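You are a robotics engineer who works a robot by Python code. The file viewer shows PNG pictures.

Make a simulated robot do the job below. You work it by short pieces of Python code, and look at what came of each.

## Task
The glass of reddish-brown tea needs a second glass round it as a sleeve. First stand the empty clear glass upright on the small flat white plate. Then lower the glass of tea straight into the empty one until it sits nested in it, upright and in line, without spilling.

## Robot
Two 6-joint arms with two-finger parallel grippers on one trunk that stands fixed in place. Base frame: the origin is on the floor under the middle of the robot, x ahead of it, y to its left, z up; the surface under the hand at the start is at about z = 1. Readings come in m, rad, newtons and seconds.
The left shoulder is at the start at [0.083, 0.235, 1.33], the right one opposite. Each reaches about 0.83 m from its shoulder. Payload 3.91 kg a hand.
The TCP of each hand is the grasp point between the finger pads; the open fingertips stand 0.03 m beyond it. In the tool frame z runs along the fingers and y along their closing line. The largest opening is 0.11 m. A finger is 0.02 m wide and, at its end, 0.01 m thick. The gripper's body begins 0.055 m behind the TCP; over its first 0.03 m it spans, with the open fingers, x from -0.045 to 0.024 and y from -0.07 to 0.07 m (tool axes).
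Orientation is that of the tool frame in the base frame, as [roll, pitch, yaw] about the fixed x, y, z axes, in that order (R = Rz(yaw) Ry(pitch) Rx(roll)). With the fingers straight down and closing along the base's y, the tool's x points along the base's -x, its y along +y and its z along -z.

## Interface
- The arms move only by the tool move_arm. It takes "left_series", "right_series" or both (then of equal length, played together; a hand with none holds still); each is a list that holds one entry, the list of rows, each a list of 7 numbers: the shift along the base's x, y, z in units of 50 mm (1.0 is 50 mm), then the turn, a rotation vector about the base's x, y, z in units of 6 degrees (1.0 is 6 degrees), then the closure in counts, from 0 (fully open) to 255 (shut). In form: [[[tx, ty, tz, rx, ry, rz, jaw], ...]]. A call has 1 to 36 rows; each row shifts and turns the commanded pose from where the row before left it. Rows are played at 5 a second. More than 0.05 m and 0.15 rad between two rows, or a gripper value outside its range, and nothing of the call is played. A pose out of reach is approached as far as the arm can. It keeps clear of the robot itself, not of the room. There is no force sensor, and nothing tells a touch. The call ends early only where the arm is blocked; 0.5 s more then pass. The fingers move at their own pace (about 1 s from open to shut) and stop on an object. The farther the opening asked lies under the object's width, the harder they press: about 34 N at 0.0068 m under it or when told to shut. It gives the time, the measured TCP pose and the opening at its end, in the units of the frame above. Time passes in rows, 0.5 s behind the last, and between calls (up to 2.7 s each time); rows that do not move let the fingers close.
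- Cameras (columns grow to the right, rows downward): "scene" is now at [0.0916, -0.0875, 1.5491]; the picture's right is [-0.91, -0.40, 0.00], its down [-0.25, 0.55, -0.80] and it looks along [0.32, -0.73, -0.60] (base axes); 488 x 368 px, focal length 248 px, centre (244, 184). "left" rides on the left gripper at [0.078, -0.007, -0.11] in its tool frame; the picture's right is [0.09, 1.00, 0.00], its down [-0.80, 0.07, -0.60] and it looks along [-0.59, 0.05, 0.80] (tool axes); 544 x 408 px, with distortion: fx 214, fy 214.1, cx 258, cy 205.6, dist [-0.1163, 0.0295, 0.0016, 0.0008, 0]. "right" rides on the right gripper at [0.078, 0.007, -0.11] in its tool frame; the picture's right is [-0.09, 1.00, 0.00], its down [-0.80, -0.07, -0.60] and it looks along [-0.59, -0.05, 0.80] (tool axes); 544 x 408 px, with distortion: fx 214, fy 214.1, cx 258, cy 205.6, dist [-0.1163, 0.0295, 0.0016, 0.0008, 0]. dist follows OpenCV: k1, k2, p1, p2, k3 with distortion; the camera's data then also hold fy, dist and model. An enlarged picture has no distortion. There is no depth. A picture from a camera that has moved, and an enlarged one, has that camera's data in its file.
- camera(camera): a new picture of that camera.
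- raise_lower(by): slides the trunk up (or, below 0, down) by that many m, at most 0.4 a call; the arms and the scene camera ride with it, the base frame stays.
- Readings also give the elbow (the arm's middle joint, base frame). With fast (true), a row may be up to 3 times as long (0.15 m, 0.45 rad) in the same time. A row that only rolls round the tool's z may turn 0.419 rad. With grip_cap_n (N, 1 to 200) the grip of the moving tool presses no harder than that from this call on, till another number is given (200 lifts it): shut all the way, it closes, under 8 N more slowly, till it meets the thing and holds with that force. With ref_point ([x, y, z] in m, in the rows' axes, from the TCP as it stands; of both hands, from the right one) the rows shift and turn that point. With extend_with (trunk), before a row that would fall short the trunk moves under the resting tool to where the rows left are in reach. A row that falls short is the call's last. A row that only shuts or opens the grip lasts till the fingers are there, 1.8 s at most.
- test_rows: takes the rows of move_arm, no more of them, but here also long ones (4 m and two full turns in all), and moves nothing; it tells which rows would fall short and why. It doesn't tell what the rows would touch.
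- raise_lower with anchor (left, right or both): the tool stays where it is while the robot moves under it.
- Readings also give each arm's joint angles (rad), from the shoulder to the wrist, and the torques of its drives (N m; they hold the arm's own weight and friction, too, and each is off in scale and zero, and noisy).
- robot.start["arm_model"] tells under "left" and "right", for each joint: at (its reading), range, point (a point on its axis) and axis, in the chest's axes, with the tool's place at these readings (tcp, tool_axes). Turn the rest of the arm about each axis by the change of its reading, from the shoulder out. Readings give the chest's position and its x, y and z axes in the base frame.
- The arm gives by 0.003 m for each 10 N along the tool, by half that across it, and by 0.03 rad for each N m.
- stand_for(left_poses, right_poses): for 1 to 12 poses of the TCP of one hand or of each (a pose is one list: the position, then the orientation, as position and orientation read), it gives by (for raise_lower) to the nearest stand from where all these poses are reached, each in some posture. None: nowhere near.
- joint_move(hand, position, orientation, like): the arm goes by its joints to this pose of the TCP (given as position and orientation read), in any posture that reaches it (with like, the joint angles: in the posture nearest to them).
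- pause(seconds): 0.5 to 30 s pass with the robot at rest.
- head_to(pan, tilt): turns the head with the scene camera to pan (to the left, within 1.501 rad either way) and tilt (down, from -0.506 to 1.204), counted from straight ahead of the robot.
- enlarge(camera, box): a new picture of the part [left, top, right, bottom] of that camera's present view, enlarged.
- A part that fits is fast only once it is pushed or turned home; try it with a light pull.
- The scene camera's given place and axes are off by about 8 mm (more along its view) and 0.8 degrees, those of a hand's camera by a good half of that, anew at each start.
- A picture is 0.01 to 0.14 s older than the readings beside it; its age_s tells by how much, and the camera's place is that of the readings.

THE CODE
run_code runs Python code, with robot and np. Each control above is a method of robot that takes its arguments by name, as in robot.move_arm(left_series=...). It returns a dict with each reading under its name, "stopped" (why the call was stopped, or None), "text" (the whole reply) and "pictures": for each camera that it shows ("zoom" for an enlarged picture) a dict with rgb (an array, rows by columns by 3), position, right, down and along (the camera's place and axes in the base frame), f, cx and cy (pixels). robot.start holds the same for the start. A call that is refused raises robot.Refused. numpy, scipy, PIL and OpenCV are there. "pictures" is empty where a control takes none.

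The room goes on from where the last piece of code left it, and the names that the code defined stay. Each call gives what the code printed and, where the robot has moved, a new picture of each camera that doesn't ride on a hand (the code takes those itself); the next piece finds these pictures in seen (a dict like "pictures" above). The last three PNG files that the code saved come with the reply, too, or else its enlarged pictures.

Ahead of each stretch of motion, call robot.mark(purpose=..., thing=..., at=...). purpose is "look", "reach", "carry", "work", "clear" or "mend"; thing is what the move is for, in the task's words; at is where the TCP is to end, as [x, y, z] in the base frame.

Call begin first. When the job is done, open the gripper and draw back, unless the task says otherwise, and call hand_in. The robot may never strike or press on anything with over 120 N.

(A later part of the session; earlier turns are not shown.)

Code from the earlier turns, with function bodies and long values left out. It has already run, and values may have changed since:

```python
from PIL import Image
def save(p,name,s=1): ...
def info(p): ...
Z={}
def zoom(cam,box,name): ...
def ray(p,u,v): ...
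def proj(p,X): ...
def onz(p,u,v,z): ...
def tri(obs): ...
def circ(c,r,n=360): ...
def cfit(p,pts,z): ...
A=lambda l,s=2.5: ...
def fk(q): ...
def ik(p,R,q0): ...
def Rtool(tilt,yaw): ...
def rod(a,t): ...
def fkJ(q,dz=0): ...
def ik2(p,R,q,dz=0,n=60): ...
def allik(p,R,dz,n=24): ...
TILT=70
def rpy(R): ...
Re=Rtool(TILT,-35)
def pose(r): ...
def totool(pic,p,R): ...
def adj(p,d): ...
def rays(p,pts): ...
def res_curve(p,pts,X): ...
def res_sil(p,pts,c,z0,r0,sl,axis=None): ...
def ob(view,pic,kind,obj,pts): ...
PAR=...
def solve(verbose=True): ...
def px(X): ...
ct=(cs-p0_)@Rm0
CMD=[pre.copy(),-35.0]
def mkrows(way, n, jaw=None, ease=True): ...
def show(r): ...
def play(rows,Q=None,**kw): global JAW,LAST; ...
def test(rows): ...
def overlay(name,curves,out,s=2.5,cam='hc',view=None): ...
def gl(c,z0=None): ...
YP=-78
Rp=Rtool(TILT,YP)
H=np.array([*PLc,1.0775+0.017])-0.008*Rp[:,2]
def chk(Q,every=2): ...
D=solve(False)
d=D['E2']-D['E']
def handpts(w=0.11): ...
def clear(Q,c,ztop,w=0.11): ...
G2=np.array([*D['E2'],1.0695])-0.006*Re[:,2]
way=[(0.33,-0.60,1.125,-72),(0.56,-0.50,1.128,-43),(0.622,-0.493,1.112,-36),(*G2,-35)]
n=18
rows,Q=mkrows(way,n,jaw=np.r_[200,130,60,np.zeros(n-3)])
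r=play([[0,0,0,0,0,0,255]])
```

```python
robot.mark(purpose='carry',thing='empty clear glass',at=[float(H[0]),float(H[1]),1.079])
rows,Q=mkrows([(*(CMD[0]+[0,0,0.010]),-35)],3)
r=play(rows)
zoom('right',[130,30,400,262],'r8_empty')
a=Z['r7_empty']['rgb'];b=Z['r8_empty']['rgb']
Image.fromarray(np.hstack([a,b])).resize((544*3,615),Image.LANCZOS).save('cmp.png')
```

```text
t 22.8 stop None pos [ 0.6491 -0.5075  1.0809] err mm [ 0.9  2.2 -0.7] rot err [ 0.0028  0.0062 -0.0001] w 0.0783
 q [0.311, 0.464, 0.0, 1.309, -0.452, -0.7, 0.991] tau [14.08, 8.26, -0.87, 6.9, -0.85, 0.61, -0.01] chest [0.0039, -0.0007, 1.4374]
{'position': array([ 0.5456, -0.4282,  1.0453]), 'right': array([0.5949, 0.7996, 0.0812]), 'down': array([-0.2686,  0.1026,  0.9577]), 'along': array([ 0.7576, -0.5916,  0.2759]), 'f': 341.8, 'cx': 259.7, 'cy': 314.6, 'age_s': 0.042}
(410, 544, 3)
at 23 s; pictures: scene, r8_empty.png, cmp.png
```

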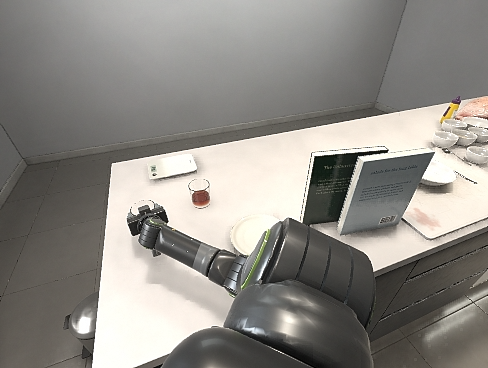

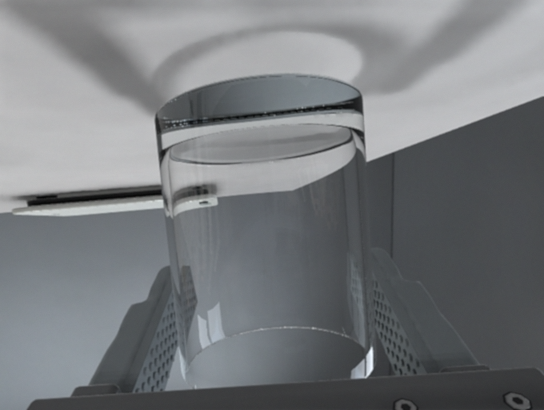

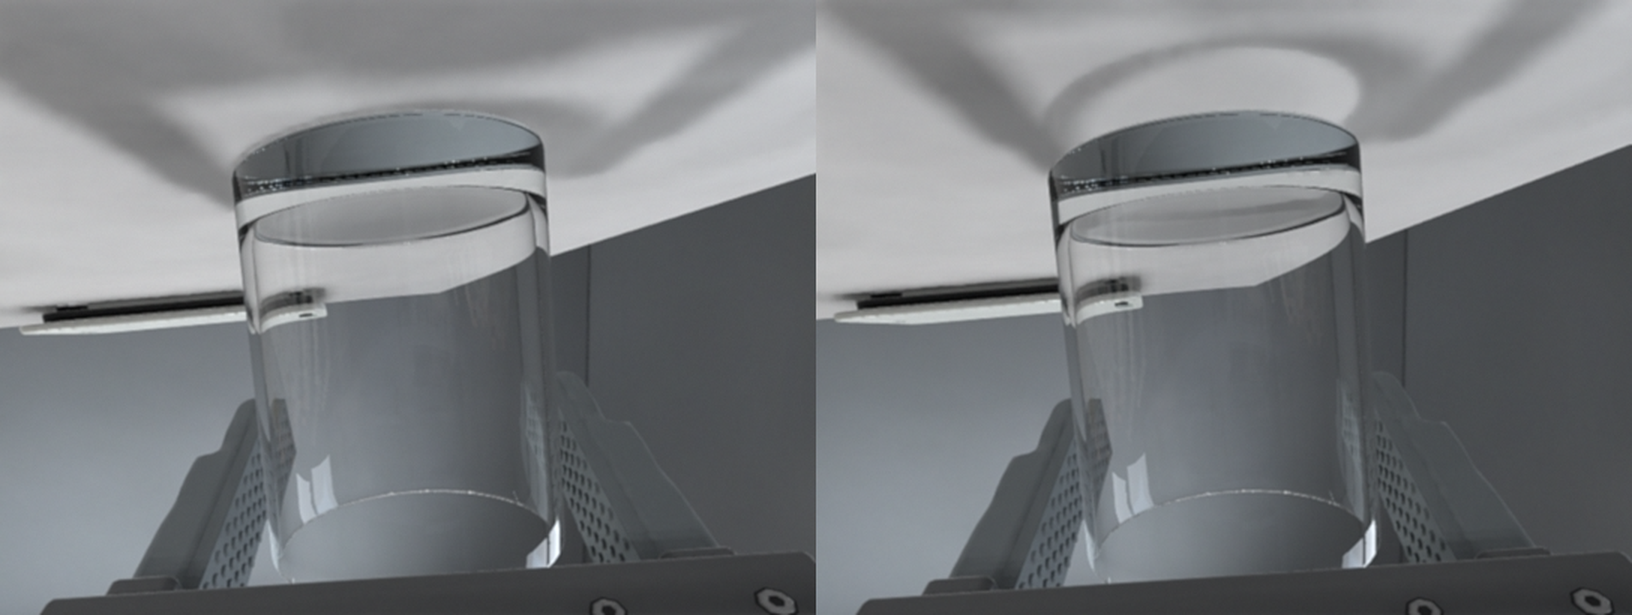

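```python
PLc=D['P'][:2].copy()
H=np.array([*PLc,1.088])-0.0055*Rp[:,2]*[1,1,0]; print(H)
c=CMD[0]
way=[(c[0]-0.010,c[1]-0.003,1.104,-36),(c[0]-0.07,c[1]-0.02,1.121,-43),(H[0]+0.06,H[1]+0.018,1.121,-72),(H[0]+0.008,H[1]+0.002,1.109,-77),(*H,YP)]
rows,Q=mkrows(way,20)
robot.mark(purpose='carry',thing='empty clear glass',at=[float(H[0]),float(H[1]),1.079])
r=play(rows)
P9=robot.camera(camera='right')['pictures']['right']; save(P9,'right9.png',2)
zoom('right',[130,30,400,262],'r9_empty')
zoom('right',[170,10,340,125],'r9_base'); save(Z['r9_base'],'r9_base.png',2.5)
Image.fromarray(np.hstack([Z['r8_empty']['rgb'],Z['r9_empty']['rgb']])).resize((544*3,615),Image.LANCZOS).save('cmp.png')
zoom('scene',[215,185,305,265],'s9'); save(Z['s9'],'s9.png',2.5)
```

```text
[ 0.2758 -0.6235  1.088 ]
t 27.1 stop None pos [ 0.2764 -0.6242  1.0877] err mm [ 0.6 -0.7 -0.3] rot err [0.0041 0.0036 0.0006] w 0.0783
 q [-0.468, 0.805, 0.0, 1.96, -0.489, -1.471, 1.719] tau [0.97, 10.55, -0.9, 4.37, -1.44, -0.27, 0.0] chest [0.0024, -0.0024, 1.4392]
{'position': array([ 0.2562, -0.4948,  1.0518]), 'right': array([0.981 , 0.1764, 0.0807]), 'down': array([-0.1257,  0.2617,  0.9569]), 'along': array([ 0.1477, -0.9489,  0.2789]), 'f': 341.8, 'cx': 259.7, 'cy': 314.6, 'age_s': 0.036}
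(410, 544, 3)
{'position': array([ 0.2562, -0.4948,  1.0518]), 'right': array([0.981 , 0.1764, 0.0807]), 'down': array([-0.1257,  0.2617,  0.9569]), 'along': array([ 0.1477, -0.9489,  0.2789]), 'f': 614.9, 'cx': 282.7, 'cy': 636.6, 'age_s': 0.036}
(410, 544, 3)
{'position': array([ 0.0911, -0.0888,  1.6571]), 'right': array([-0.9144, -0.4048,  0.001 ]), 'down': array([-0.2451,  0.5515, -0.7974]), 'along': array([ 0.3223, -0.7294, -0.6035]), 'f': 1143.2, 'cx': 170.4, 'cy': -4.6, 'age_s': 0.033}
(368, 488, 3)
at 27 s; pictures: scene, r9_base.png, cmp.png, s9.png
```

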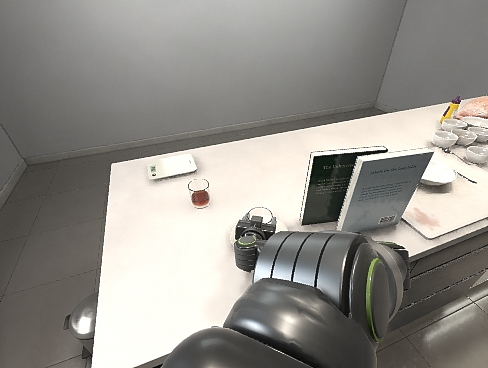

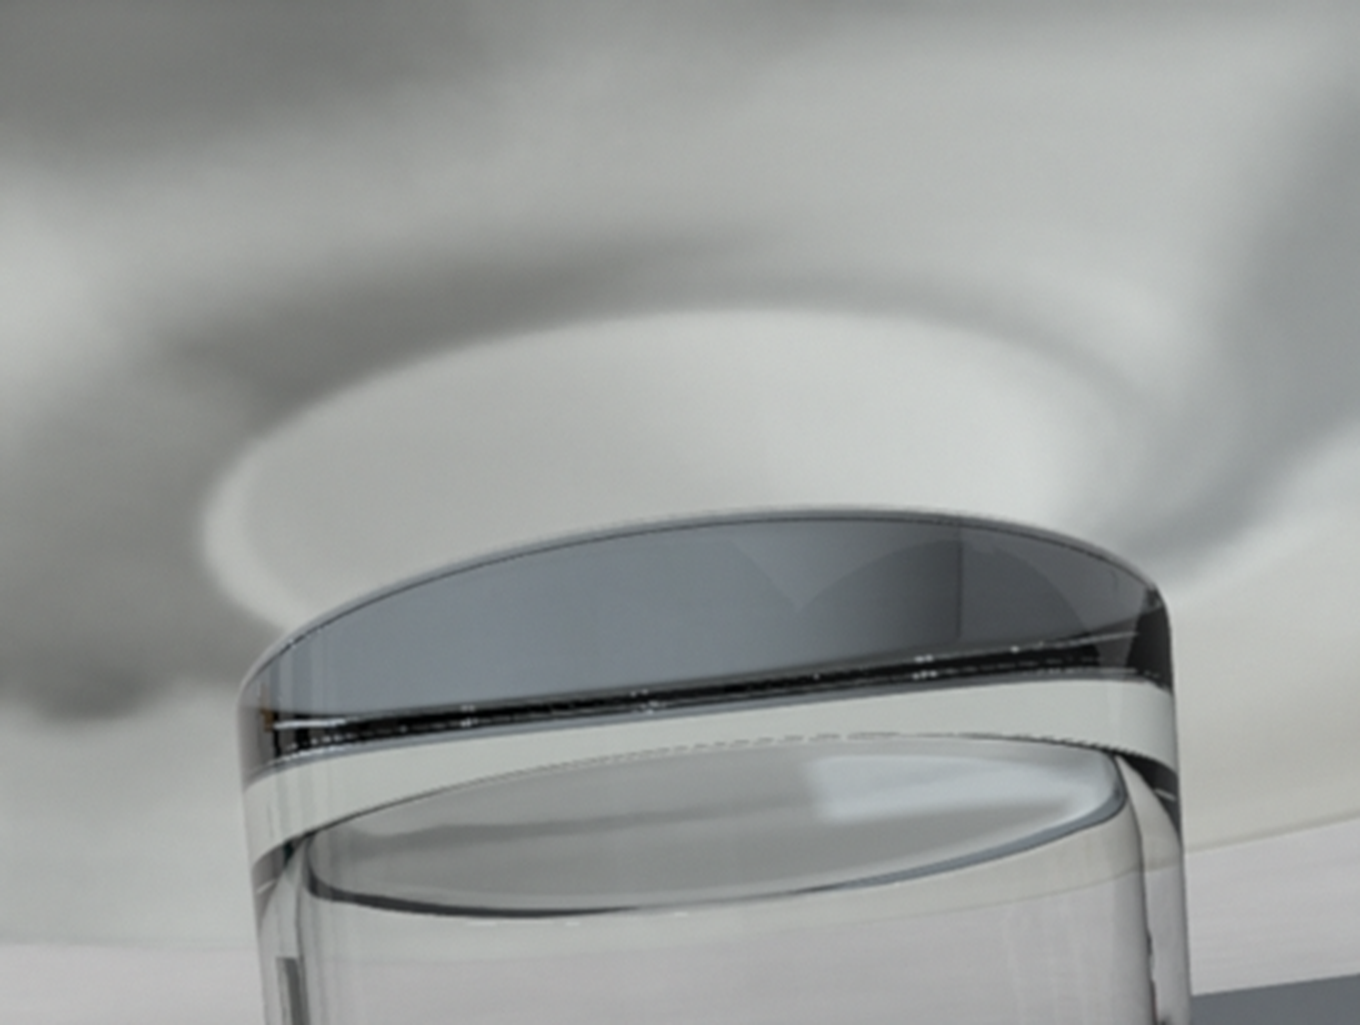

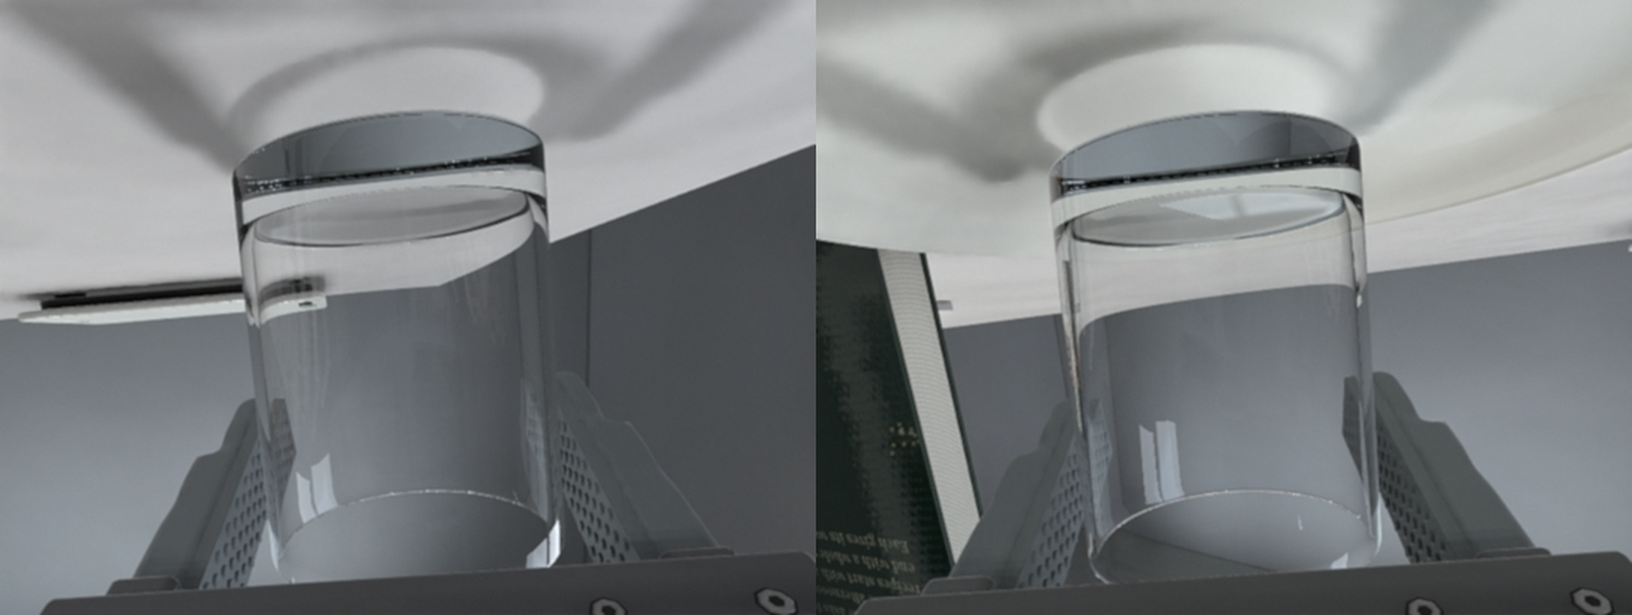

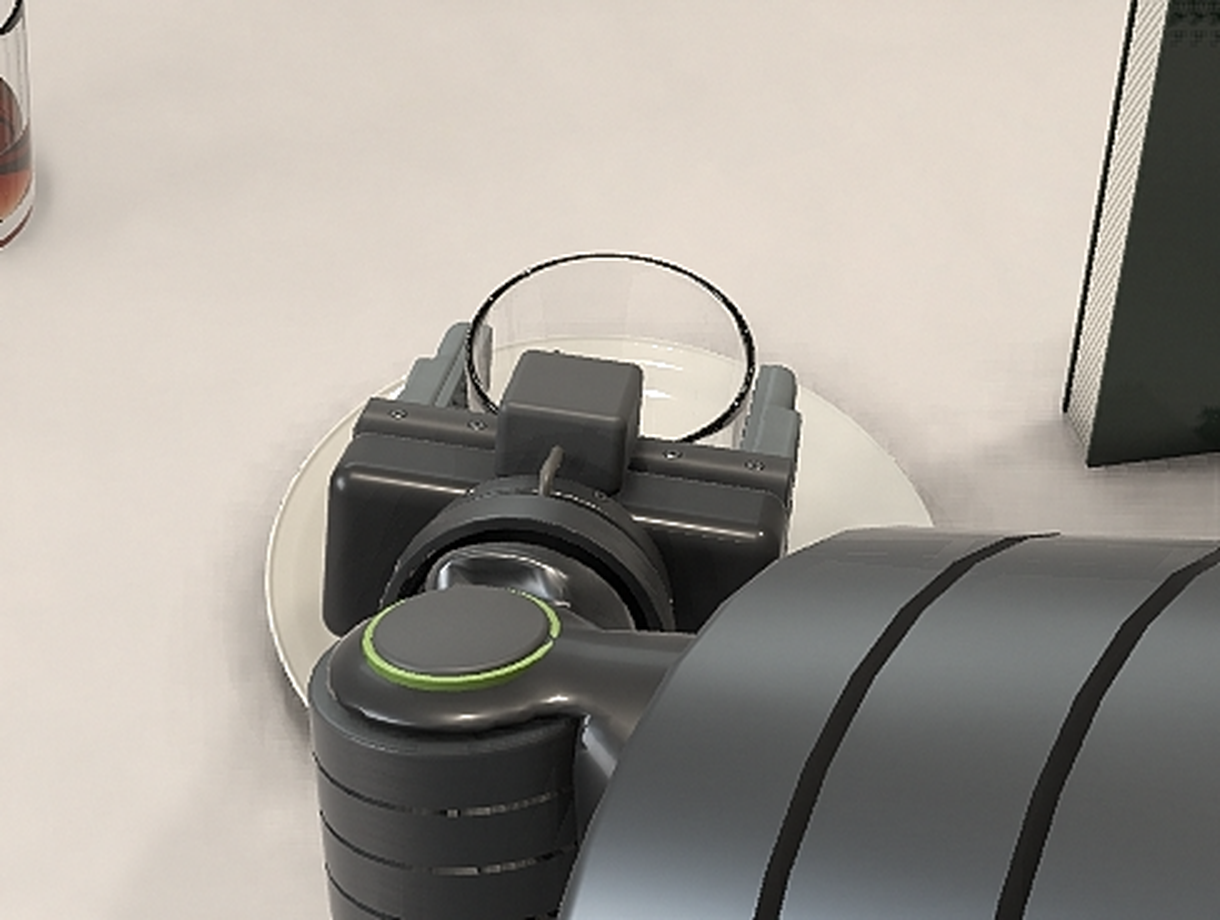

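```python
rows,Q=mkrows([(*(CMD[0]+[0,0,-0.009]),YP)],4)
r=play(rows)
zoom('right',[130,30,400,262],'r10_empty')
zoom('right',[170,10,340,125],'r10_base'); save(Z['r10_base'],'r10_base.png',2.5)
Image.fromarray(np.hstack([Z['r9_empty']['rgb'],Z['r10_empty']['rgb']])).resize((544*3,615),Image.LANCZOS).save('cmp.png')
```

```text
t 28.4 stop None pos [ 0.2773 -0.6243  1.0778] err mm [ 1.5 -0.8 -1.2] rot err [0.0041 0.0036 0.0006] w 0.0783
 q [-0.461, 0.778, 0.0, 1.934, -0.511, -1.445, 1.717] tau [0.24, 10.5, -0.86, 4.3, -1.53, -0.17, 0.06] chest [0.0023, -0.0023, 1.4392]
{'position': array([ 0.2559, -0.494 ,  1.0423]), 'right': array([0.981 , 0.177 , 0.0794]), 'down': array([-0.1248,  0.2626,  0.9567]), 'along': array([ 0.1485, -0.9486,  0.2798]), 'f': 341.8, 'cx': 259.7, 'cy': 314.6, 'age_s': 0.022}
(410, 544, 3)
{'position': array([ 0.2559, -0.494 ,  1.0423]), 'right': array([0.981 , 0.177 , 0.0794]), 'down': array([-0.1248,  0.2626,  0.9567]), 'along': array([ 0.1485, -0.9486,  0.2798]), 'f': 614.9, 'cx': 282.7, 'cy': 636.6, 'age_s': 0.022}
(410, 544, 3)
at 28 s; pictures: scene, r10_empty.png, r10_base.png, cmp.png
```

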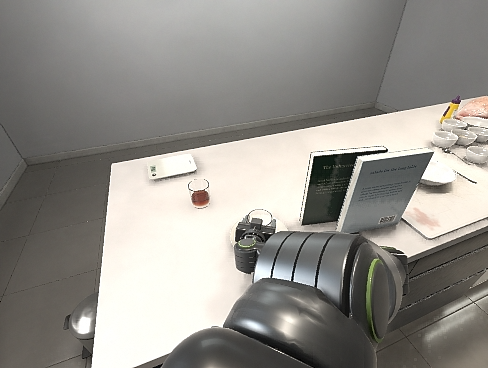

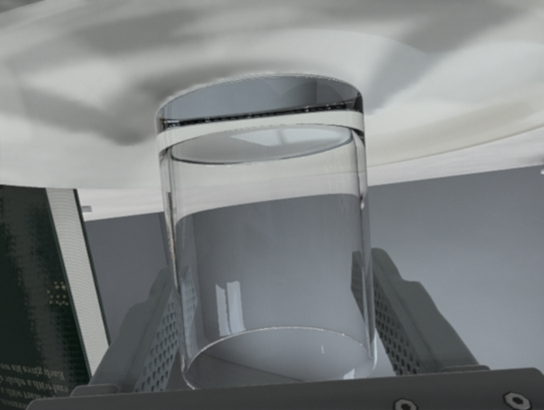

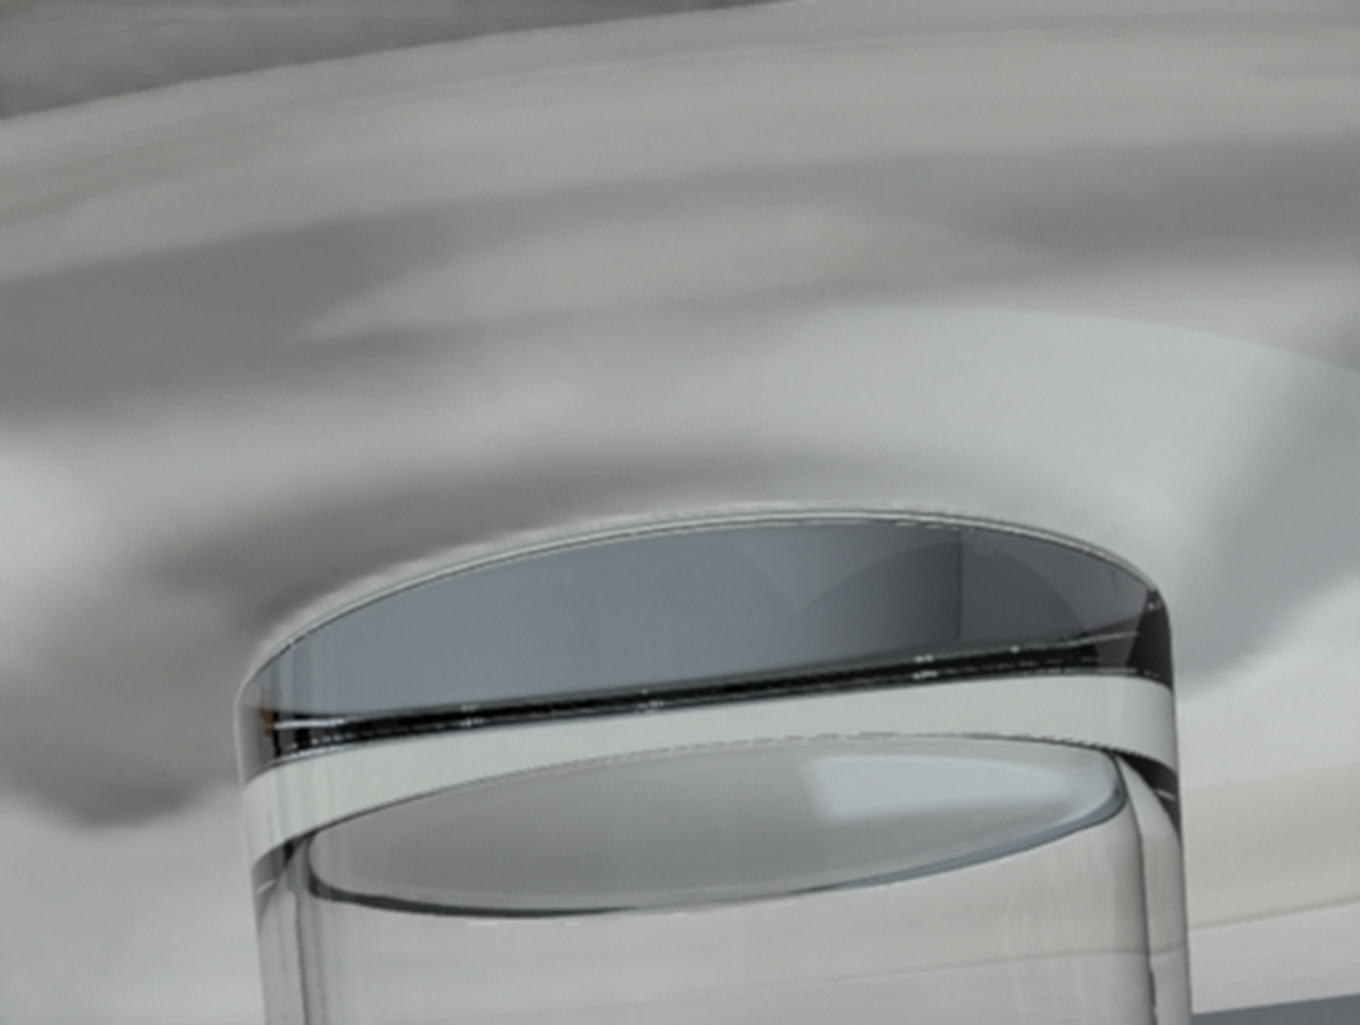

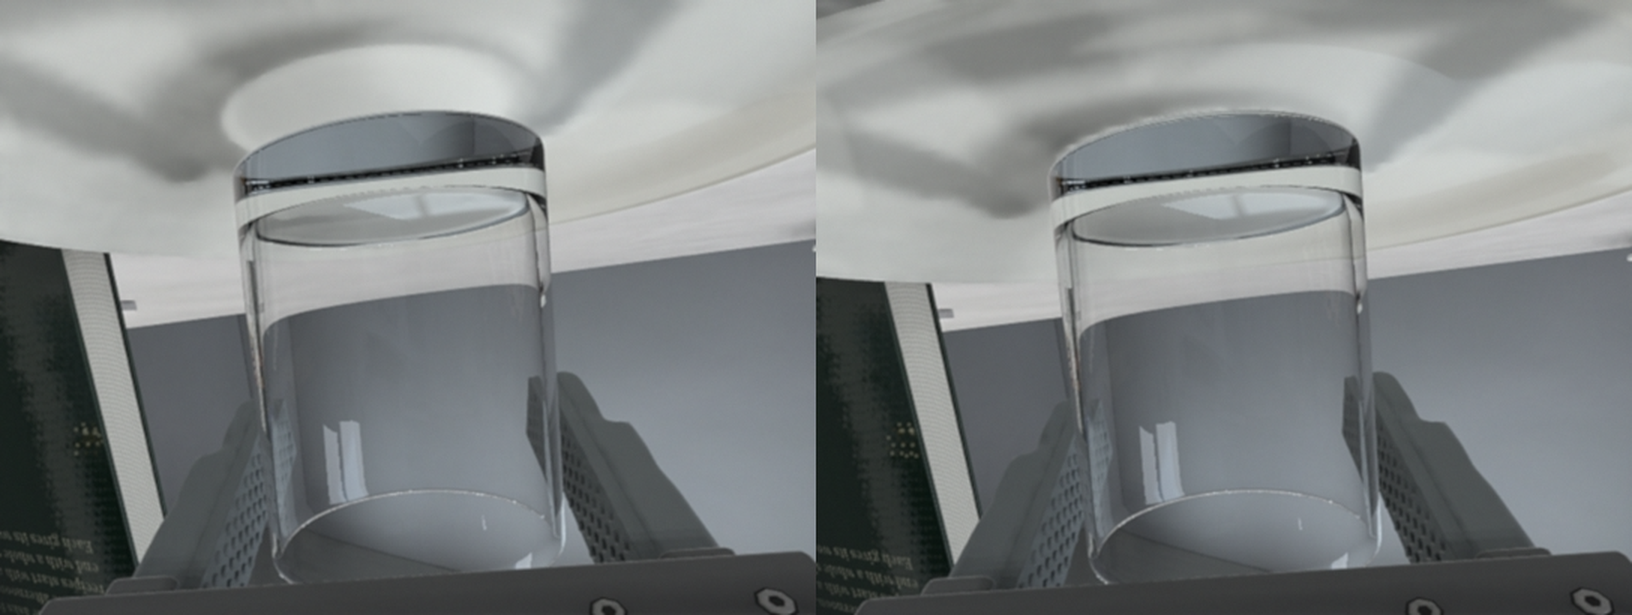

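```python
r=play([[0,0,-0.0008/0.05,0,0,0,255]])
robot.mark(purpose='clear',thing='empty clear glass',at=CMD[0].tolist())
r=play([[0,0,0,0,0,0,0]])
RELEASE=(CMD[0].copy(),pose(r))
zoom('right',[130,30,400,262],'r11_empty'); overlay('r11_empty',gl(PLc,1.004),'o1.png')
zoom('right',[170,10,340,125],'r11_base'); save(Z['r11_base'],'r11_base.png',2.5)
zoom('scene',[225,195,295,245],'s11'); overlay('s11',gl(PLc,1.004),'o2.png',cam='sc')
```

```text
t 28.6 stop None pos [ 0.2773 -0.6244  1.0777] err mm [ 1.5 -0.9 -0.5] rot err [0.0041 0.0036 0.0006] w 0.0783
 q [-0.461, 0.778, 0.0, 1.934, -0.511, -1.445, 1.717] tau [0.24, 10.62, -0.91, 4.38, -1.42, -0.3, 0.02] chest [0.0023, -0.0024, 1.4392]
t 29.6 stop None pos [ 0.2762 -0.6231  1.0787] err mm [0.4 0.4 0.5] rot err [0.0039 0.0042 0.0008] w 0.11
 q [-0.459, 0.777, 0.0, 1.934, -0.511, -1.445, 1.716] tau [0.0, 9.19, -0.85, 3.71, -0.91, -0.19, 0.0] chest [0.0022, -0.001, 1.4371]
{'position': array([ 0.2548, -0.4952,  1.0433]), 'right': array([0.9807, 0.1786, 0.0794]), 'down': array([-0.1248,  0.2595,  0.9576]), 'along': array([ 0.1504, -0.949 ,  0.2768]), 'f': 341.8, 'cx': 259.7, 'cy': 314.6, 'age_s': 0.041}
(410, 544, 3)
{'position': array([ 0.2548, -0.4952,  1.0433]), 'right': array([0.9807, 0.1786, 0.0794]), 'down': array([-0.1248,  0.2595,  0.9576]), 'along': array([ 0.1504, -0.949 ,  0.2768]), 'f': 614.9, 'cx': 282.7, 'cy': 636.6, 'age_s': 0.041}
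(410, 544, 3)
{'position': array([ 0.0908, -0.088 ,  1.6572]), 'right': array([-0.9144, -0.4049,  0.001 ]), 'down': array([-0.2449,  0.5511, -0.7977]), 'along': array([ 0.3224, -0.7296, -0.6031]), 'f': 1732.5, 'cx': 132.5, 'cy': -67.0, 'age_s': 0.039}
(368, 488, 3)
at 30 s; pictures: scene, r11_base.png, s11.png, o2.png
```

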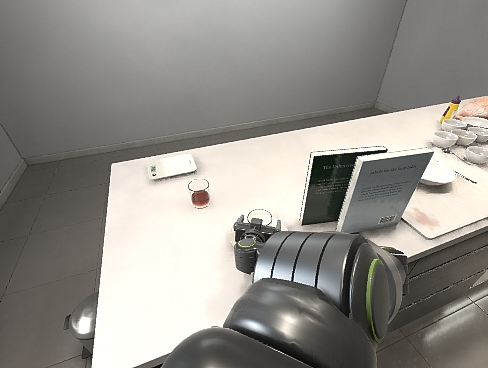

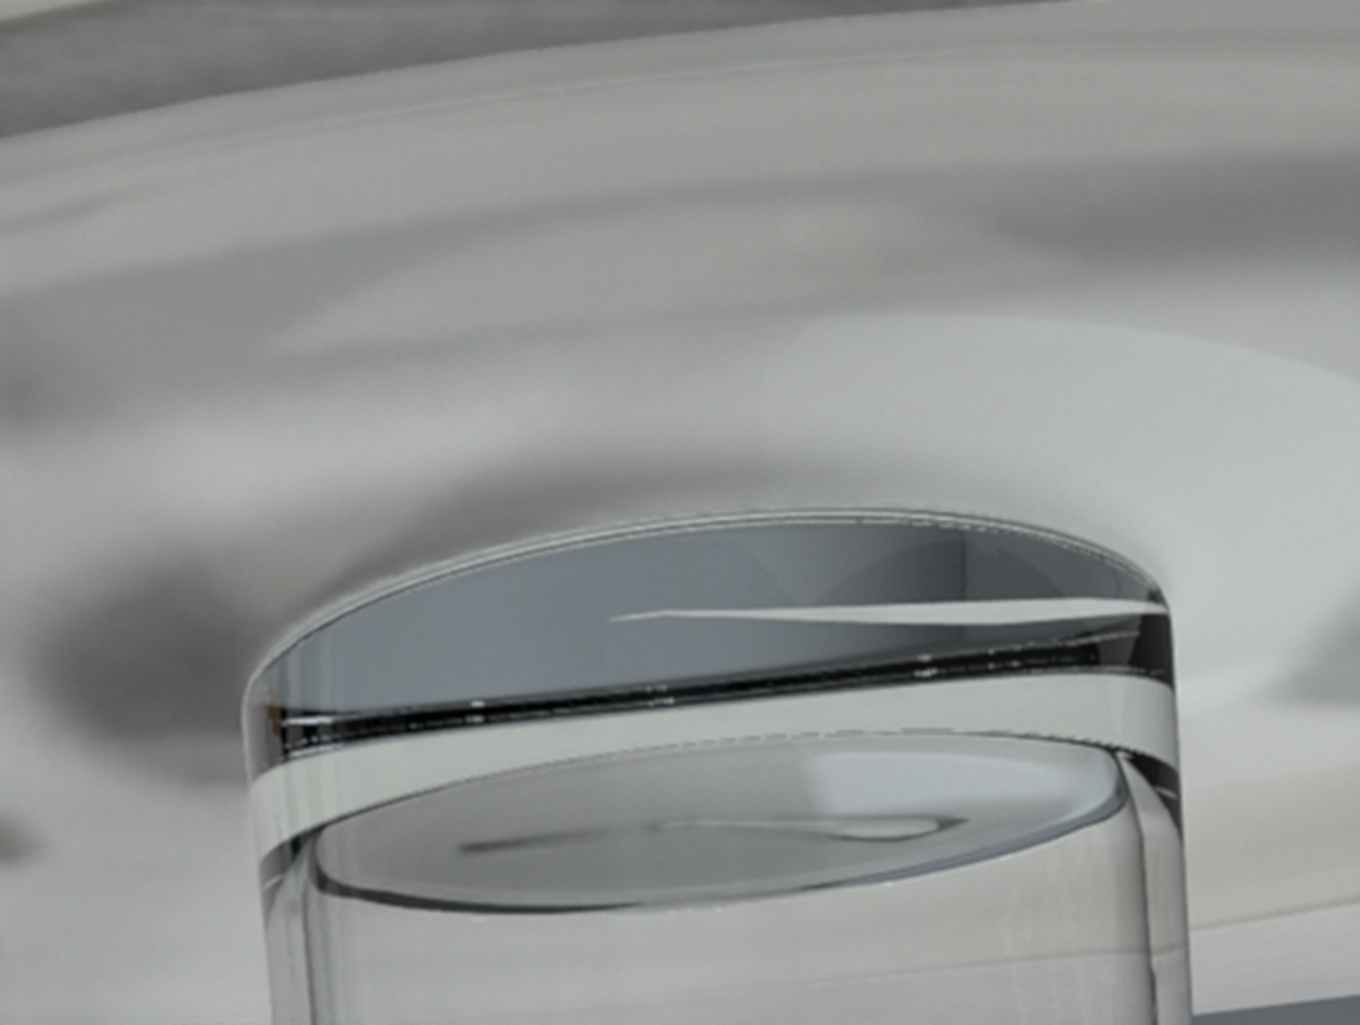

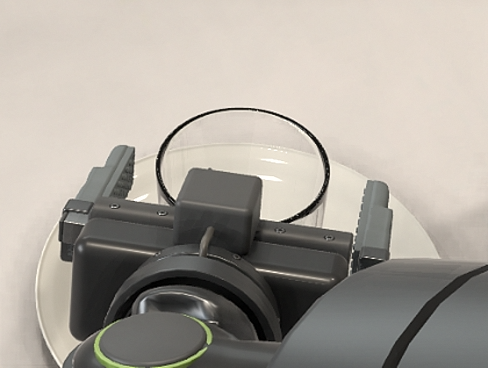

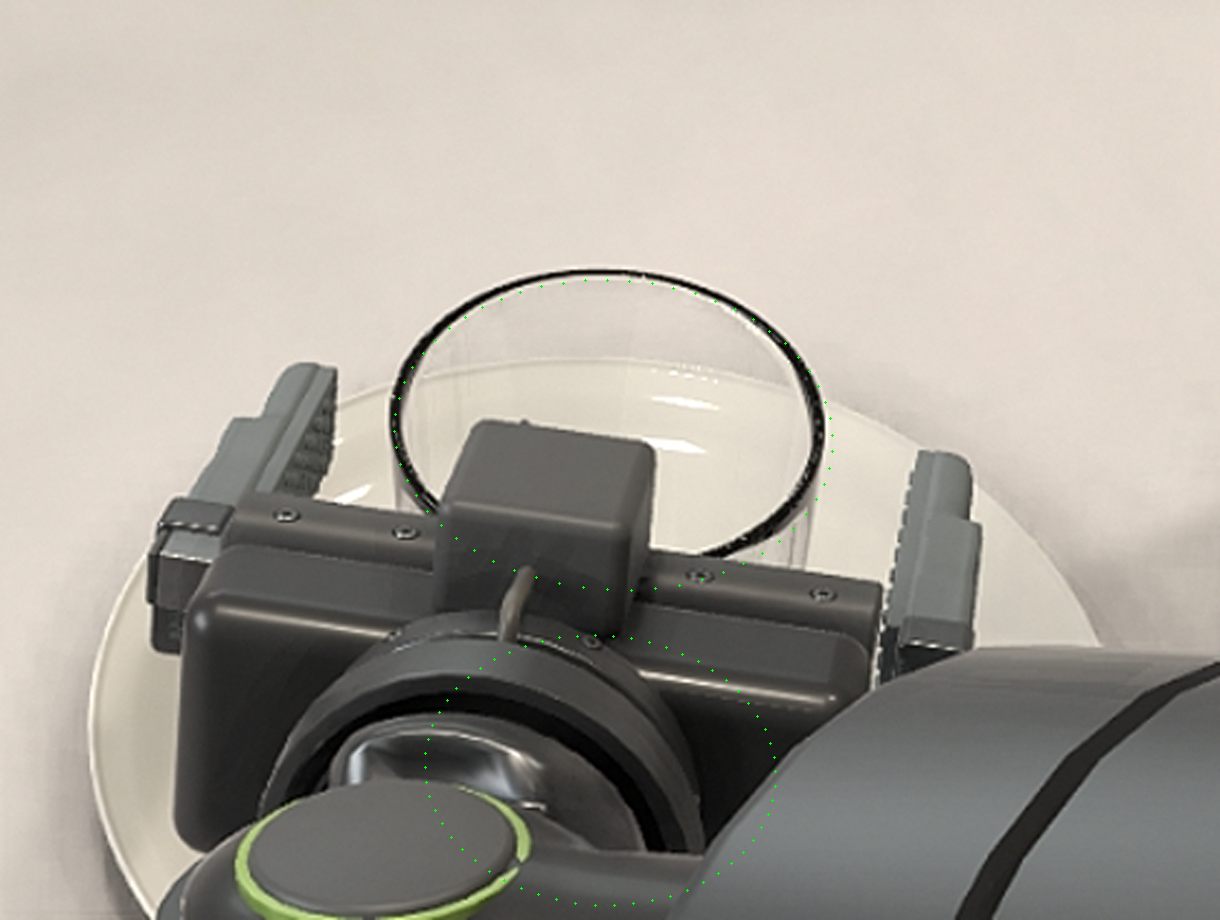

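```python
zoom('right',[170,150,360,262],'r11_top'); save(Z['r11_top'],'r11_top.png',2.5)
save(Z['r11_empty'],'r11_empty.png',2.5)
YT=-56; Rt=Rtool(TILT,YT)
GT=np.array([*D['T'],1.0695])-0.006*Rt[:,2]; print(GT)
c=CMD[0]
pret=GT-0.035*Rt[:,2]*[1,1,0]+[0,0,0.042]
way=[(c[0]-0.001,c[1]+0.008,1.112,-78),(c[0]+0.03,c[1]+0.014,1.132,-75),(0.47,-0.64,1.134,-60),(*pret,YT-1),(*GT,YT)]
rows,Q=mkrows(way,18); test(rows); chk(Q,3)
print(clear(Q,PLc,1.097),clear(Q,D['T'],1.091))
```

```text
{'position': array([ 0.2548, -0.4952,  1.0433]), 'right': array([0.9807, 0.1786, 0.0794]), 'down': array([-0.1248,  0.2595,  0.9576]), 'along': array([ 0.1504, -0.949 ,  0.2768]), 'f': 593.4, 'cx': 251.3, 'cy': 203.9, 'age_s': 0.041}
(410, 544, 3)
[ 0.5547 -0.7015  1.0716]
every row is in reach
[  0.276  -0.624   1.078 -78.   ] [-0.45  0.77  1.92 -0.52 -1.44  1.72] 0.0 el [-0.04 -0.47  1.21]
[  0.275  -0.617   1.104 -78.   ] [-0.47  0.83  2.01 -0.46 -1.52  1.71] 0.0 el [-0.04 -0.49  1.23]
[  0.324  -0.61    1.133 -73.18 ] [-0.37  0.87  2.03 -0.41 -1.52  1.6 ] 0.0 el [-0.01 -0.5   1.22]
[  0.417  -0.626   1.134 -64.058] [-0.16  0.84  1.84 -0.37 -1.3   1.44] 0.0 el [ 0.05 -0.5   1.21]
[  0.506  -0.655   1.128 -58.286] [ 0.07  0.79  1.53 -0.35 -1.06  1.31] 0.0 el [ 0.12 -0.48  1.2 ]
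[  0.548  -0.688   1.095 -56.374] [ 0.22  0.75  1.2  -0.41 -0.82  1.32] 0.0 el [ 0.17 -0.47  1.19]
[  0.555  -0.701   1.072 -56.   ] [ 0.26  0.72  1.05 -0.48 -0.71  1.37] 0.0 el [ 0.18 -0.46  1.19]
0.0075 0.013
at 30 s; pictures: scene, r11_top.png, r11_empty.png
```

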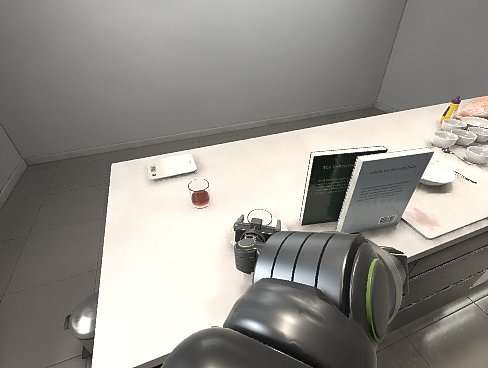

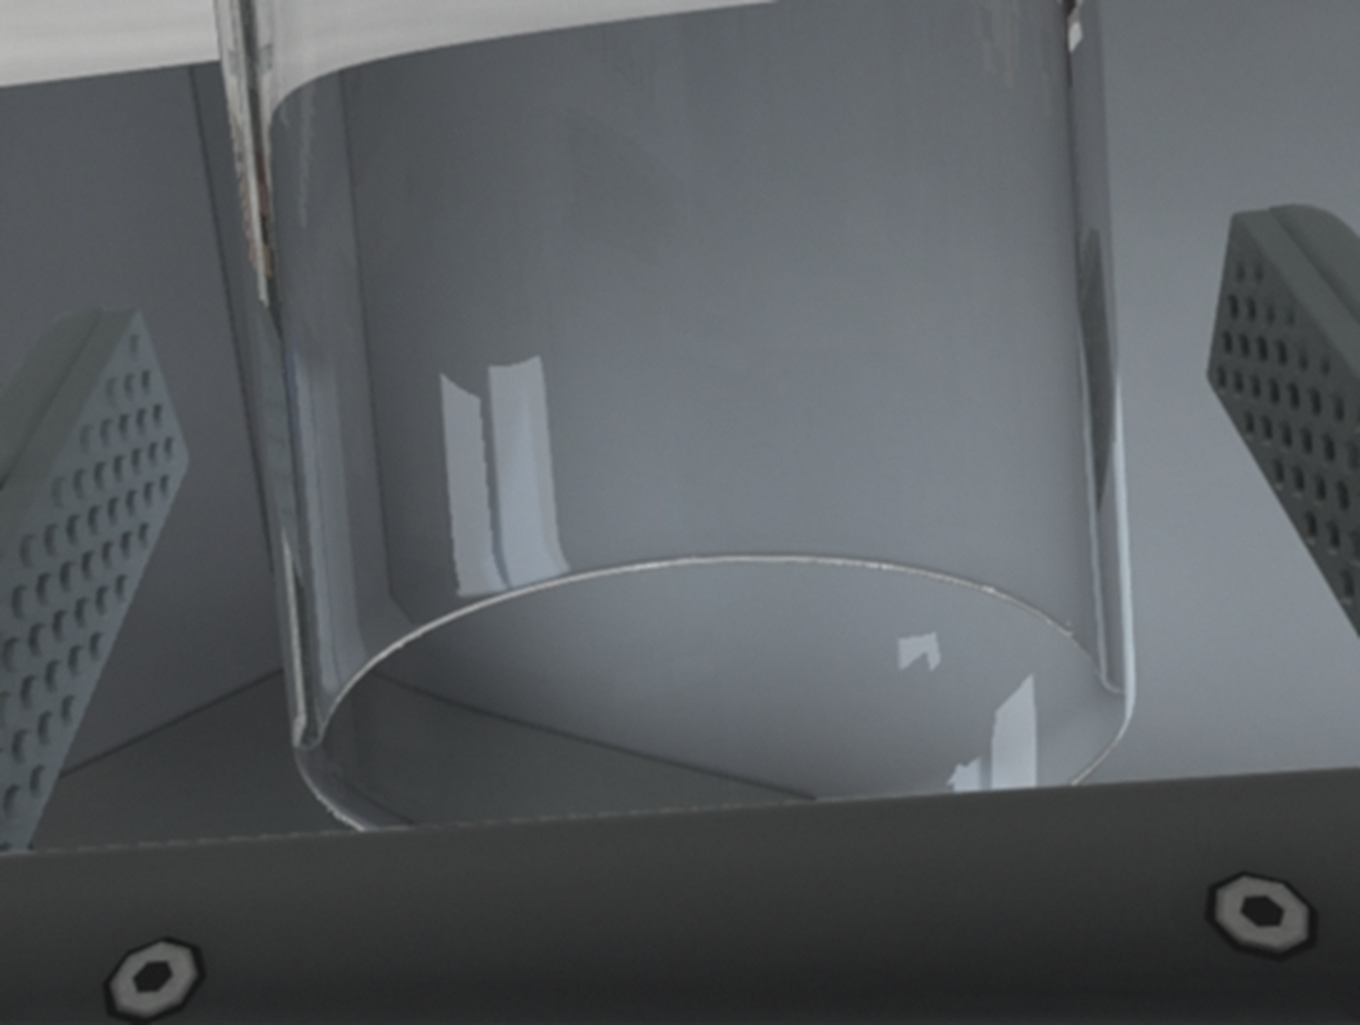

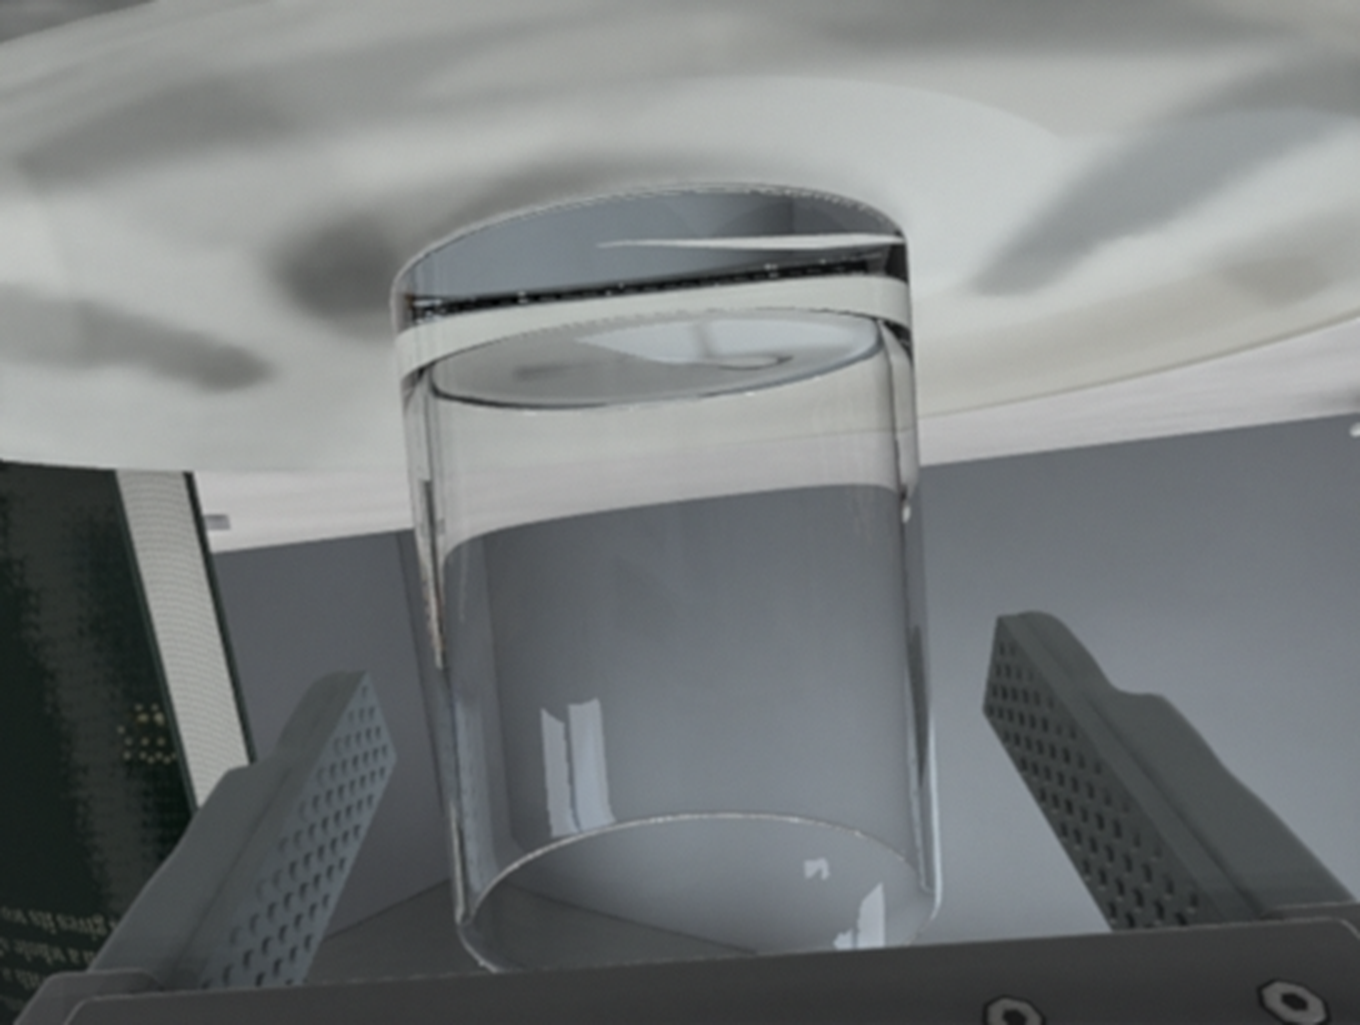

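```python
way=[(c[0]-0.002,c[1]+0.012,1.118,-78),(c[0]+0.03,c[1]+0.018,1.138,-75),(0.47,-0.637,1.138,-60),(*pret,YT-1),(*GT,YT)]
rows,Q=mkrows(way,19)
print(clear(Q,PLc,1.097),clear(Q,D['T'],1.091)); assert clear(Q,PLc,1.097)>0.011
robot.mark(purpose='reach',thing='glass of reddish-brown tea',at=GT.tolist())
r=play(rows)
zoom('right',[130,30,400,262],'r12_tea'); overlay('r12_tea',gl(D['T']),'o1.png')
zoom('scene',[215,190,305,258],'s12'); overlay('s12',gl(PLc,1.005)+[circ(D['P'][:3],D['P'][3],90)],'o2.png',cam='sc')
```

```text
0.0118 0.0132
t 33.7 stop None pos [ 0.5549 -0.7015  1.072 ] err mm [ 0.2 -0.   0.4] rot err [ 0.002  -0.0035 -0.0033] w 0.11
 q [0.25, 0.73, 0.0, 1.068, -0.478, -0.717, 1.381] tau [10.67, 12.54, -0.91, 4.8, -0.56, 0.03, 0.0] chest [0.0037, -0.0017, 1.4379]
{'position': array([ 0.4882, -0.5902,  1.0351]), 'right': array([0.8447, 0.5282, 0.0868]), 'down': array([-0.2202,  0.195 ,  0.9557]), 'along': array([ 0.4879, -0.8264,  0.281 ]), 'f': 341.8, 'cx': 259.7, 'cy': 314.6, 'age_s': 0.018}
(410, 544, 3)
{'position': array([ 0.093 , -0.0884,  1.6571]), 'right': array([-0.9144, -0.4049,  0.0022]), 'down': array([-0.246 ,  0.5513, -0.7972]), 'along': array([ 0.3216, -0.7295, -0.6037]), 'f': 1344.9, 'cx': 157.4, 'cy': -32.5, 'age_s': 0.016}
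(368, 488, 3)
at 34 s; pictures: scene, o1.png, s12.png, o2.png
```

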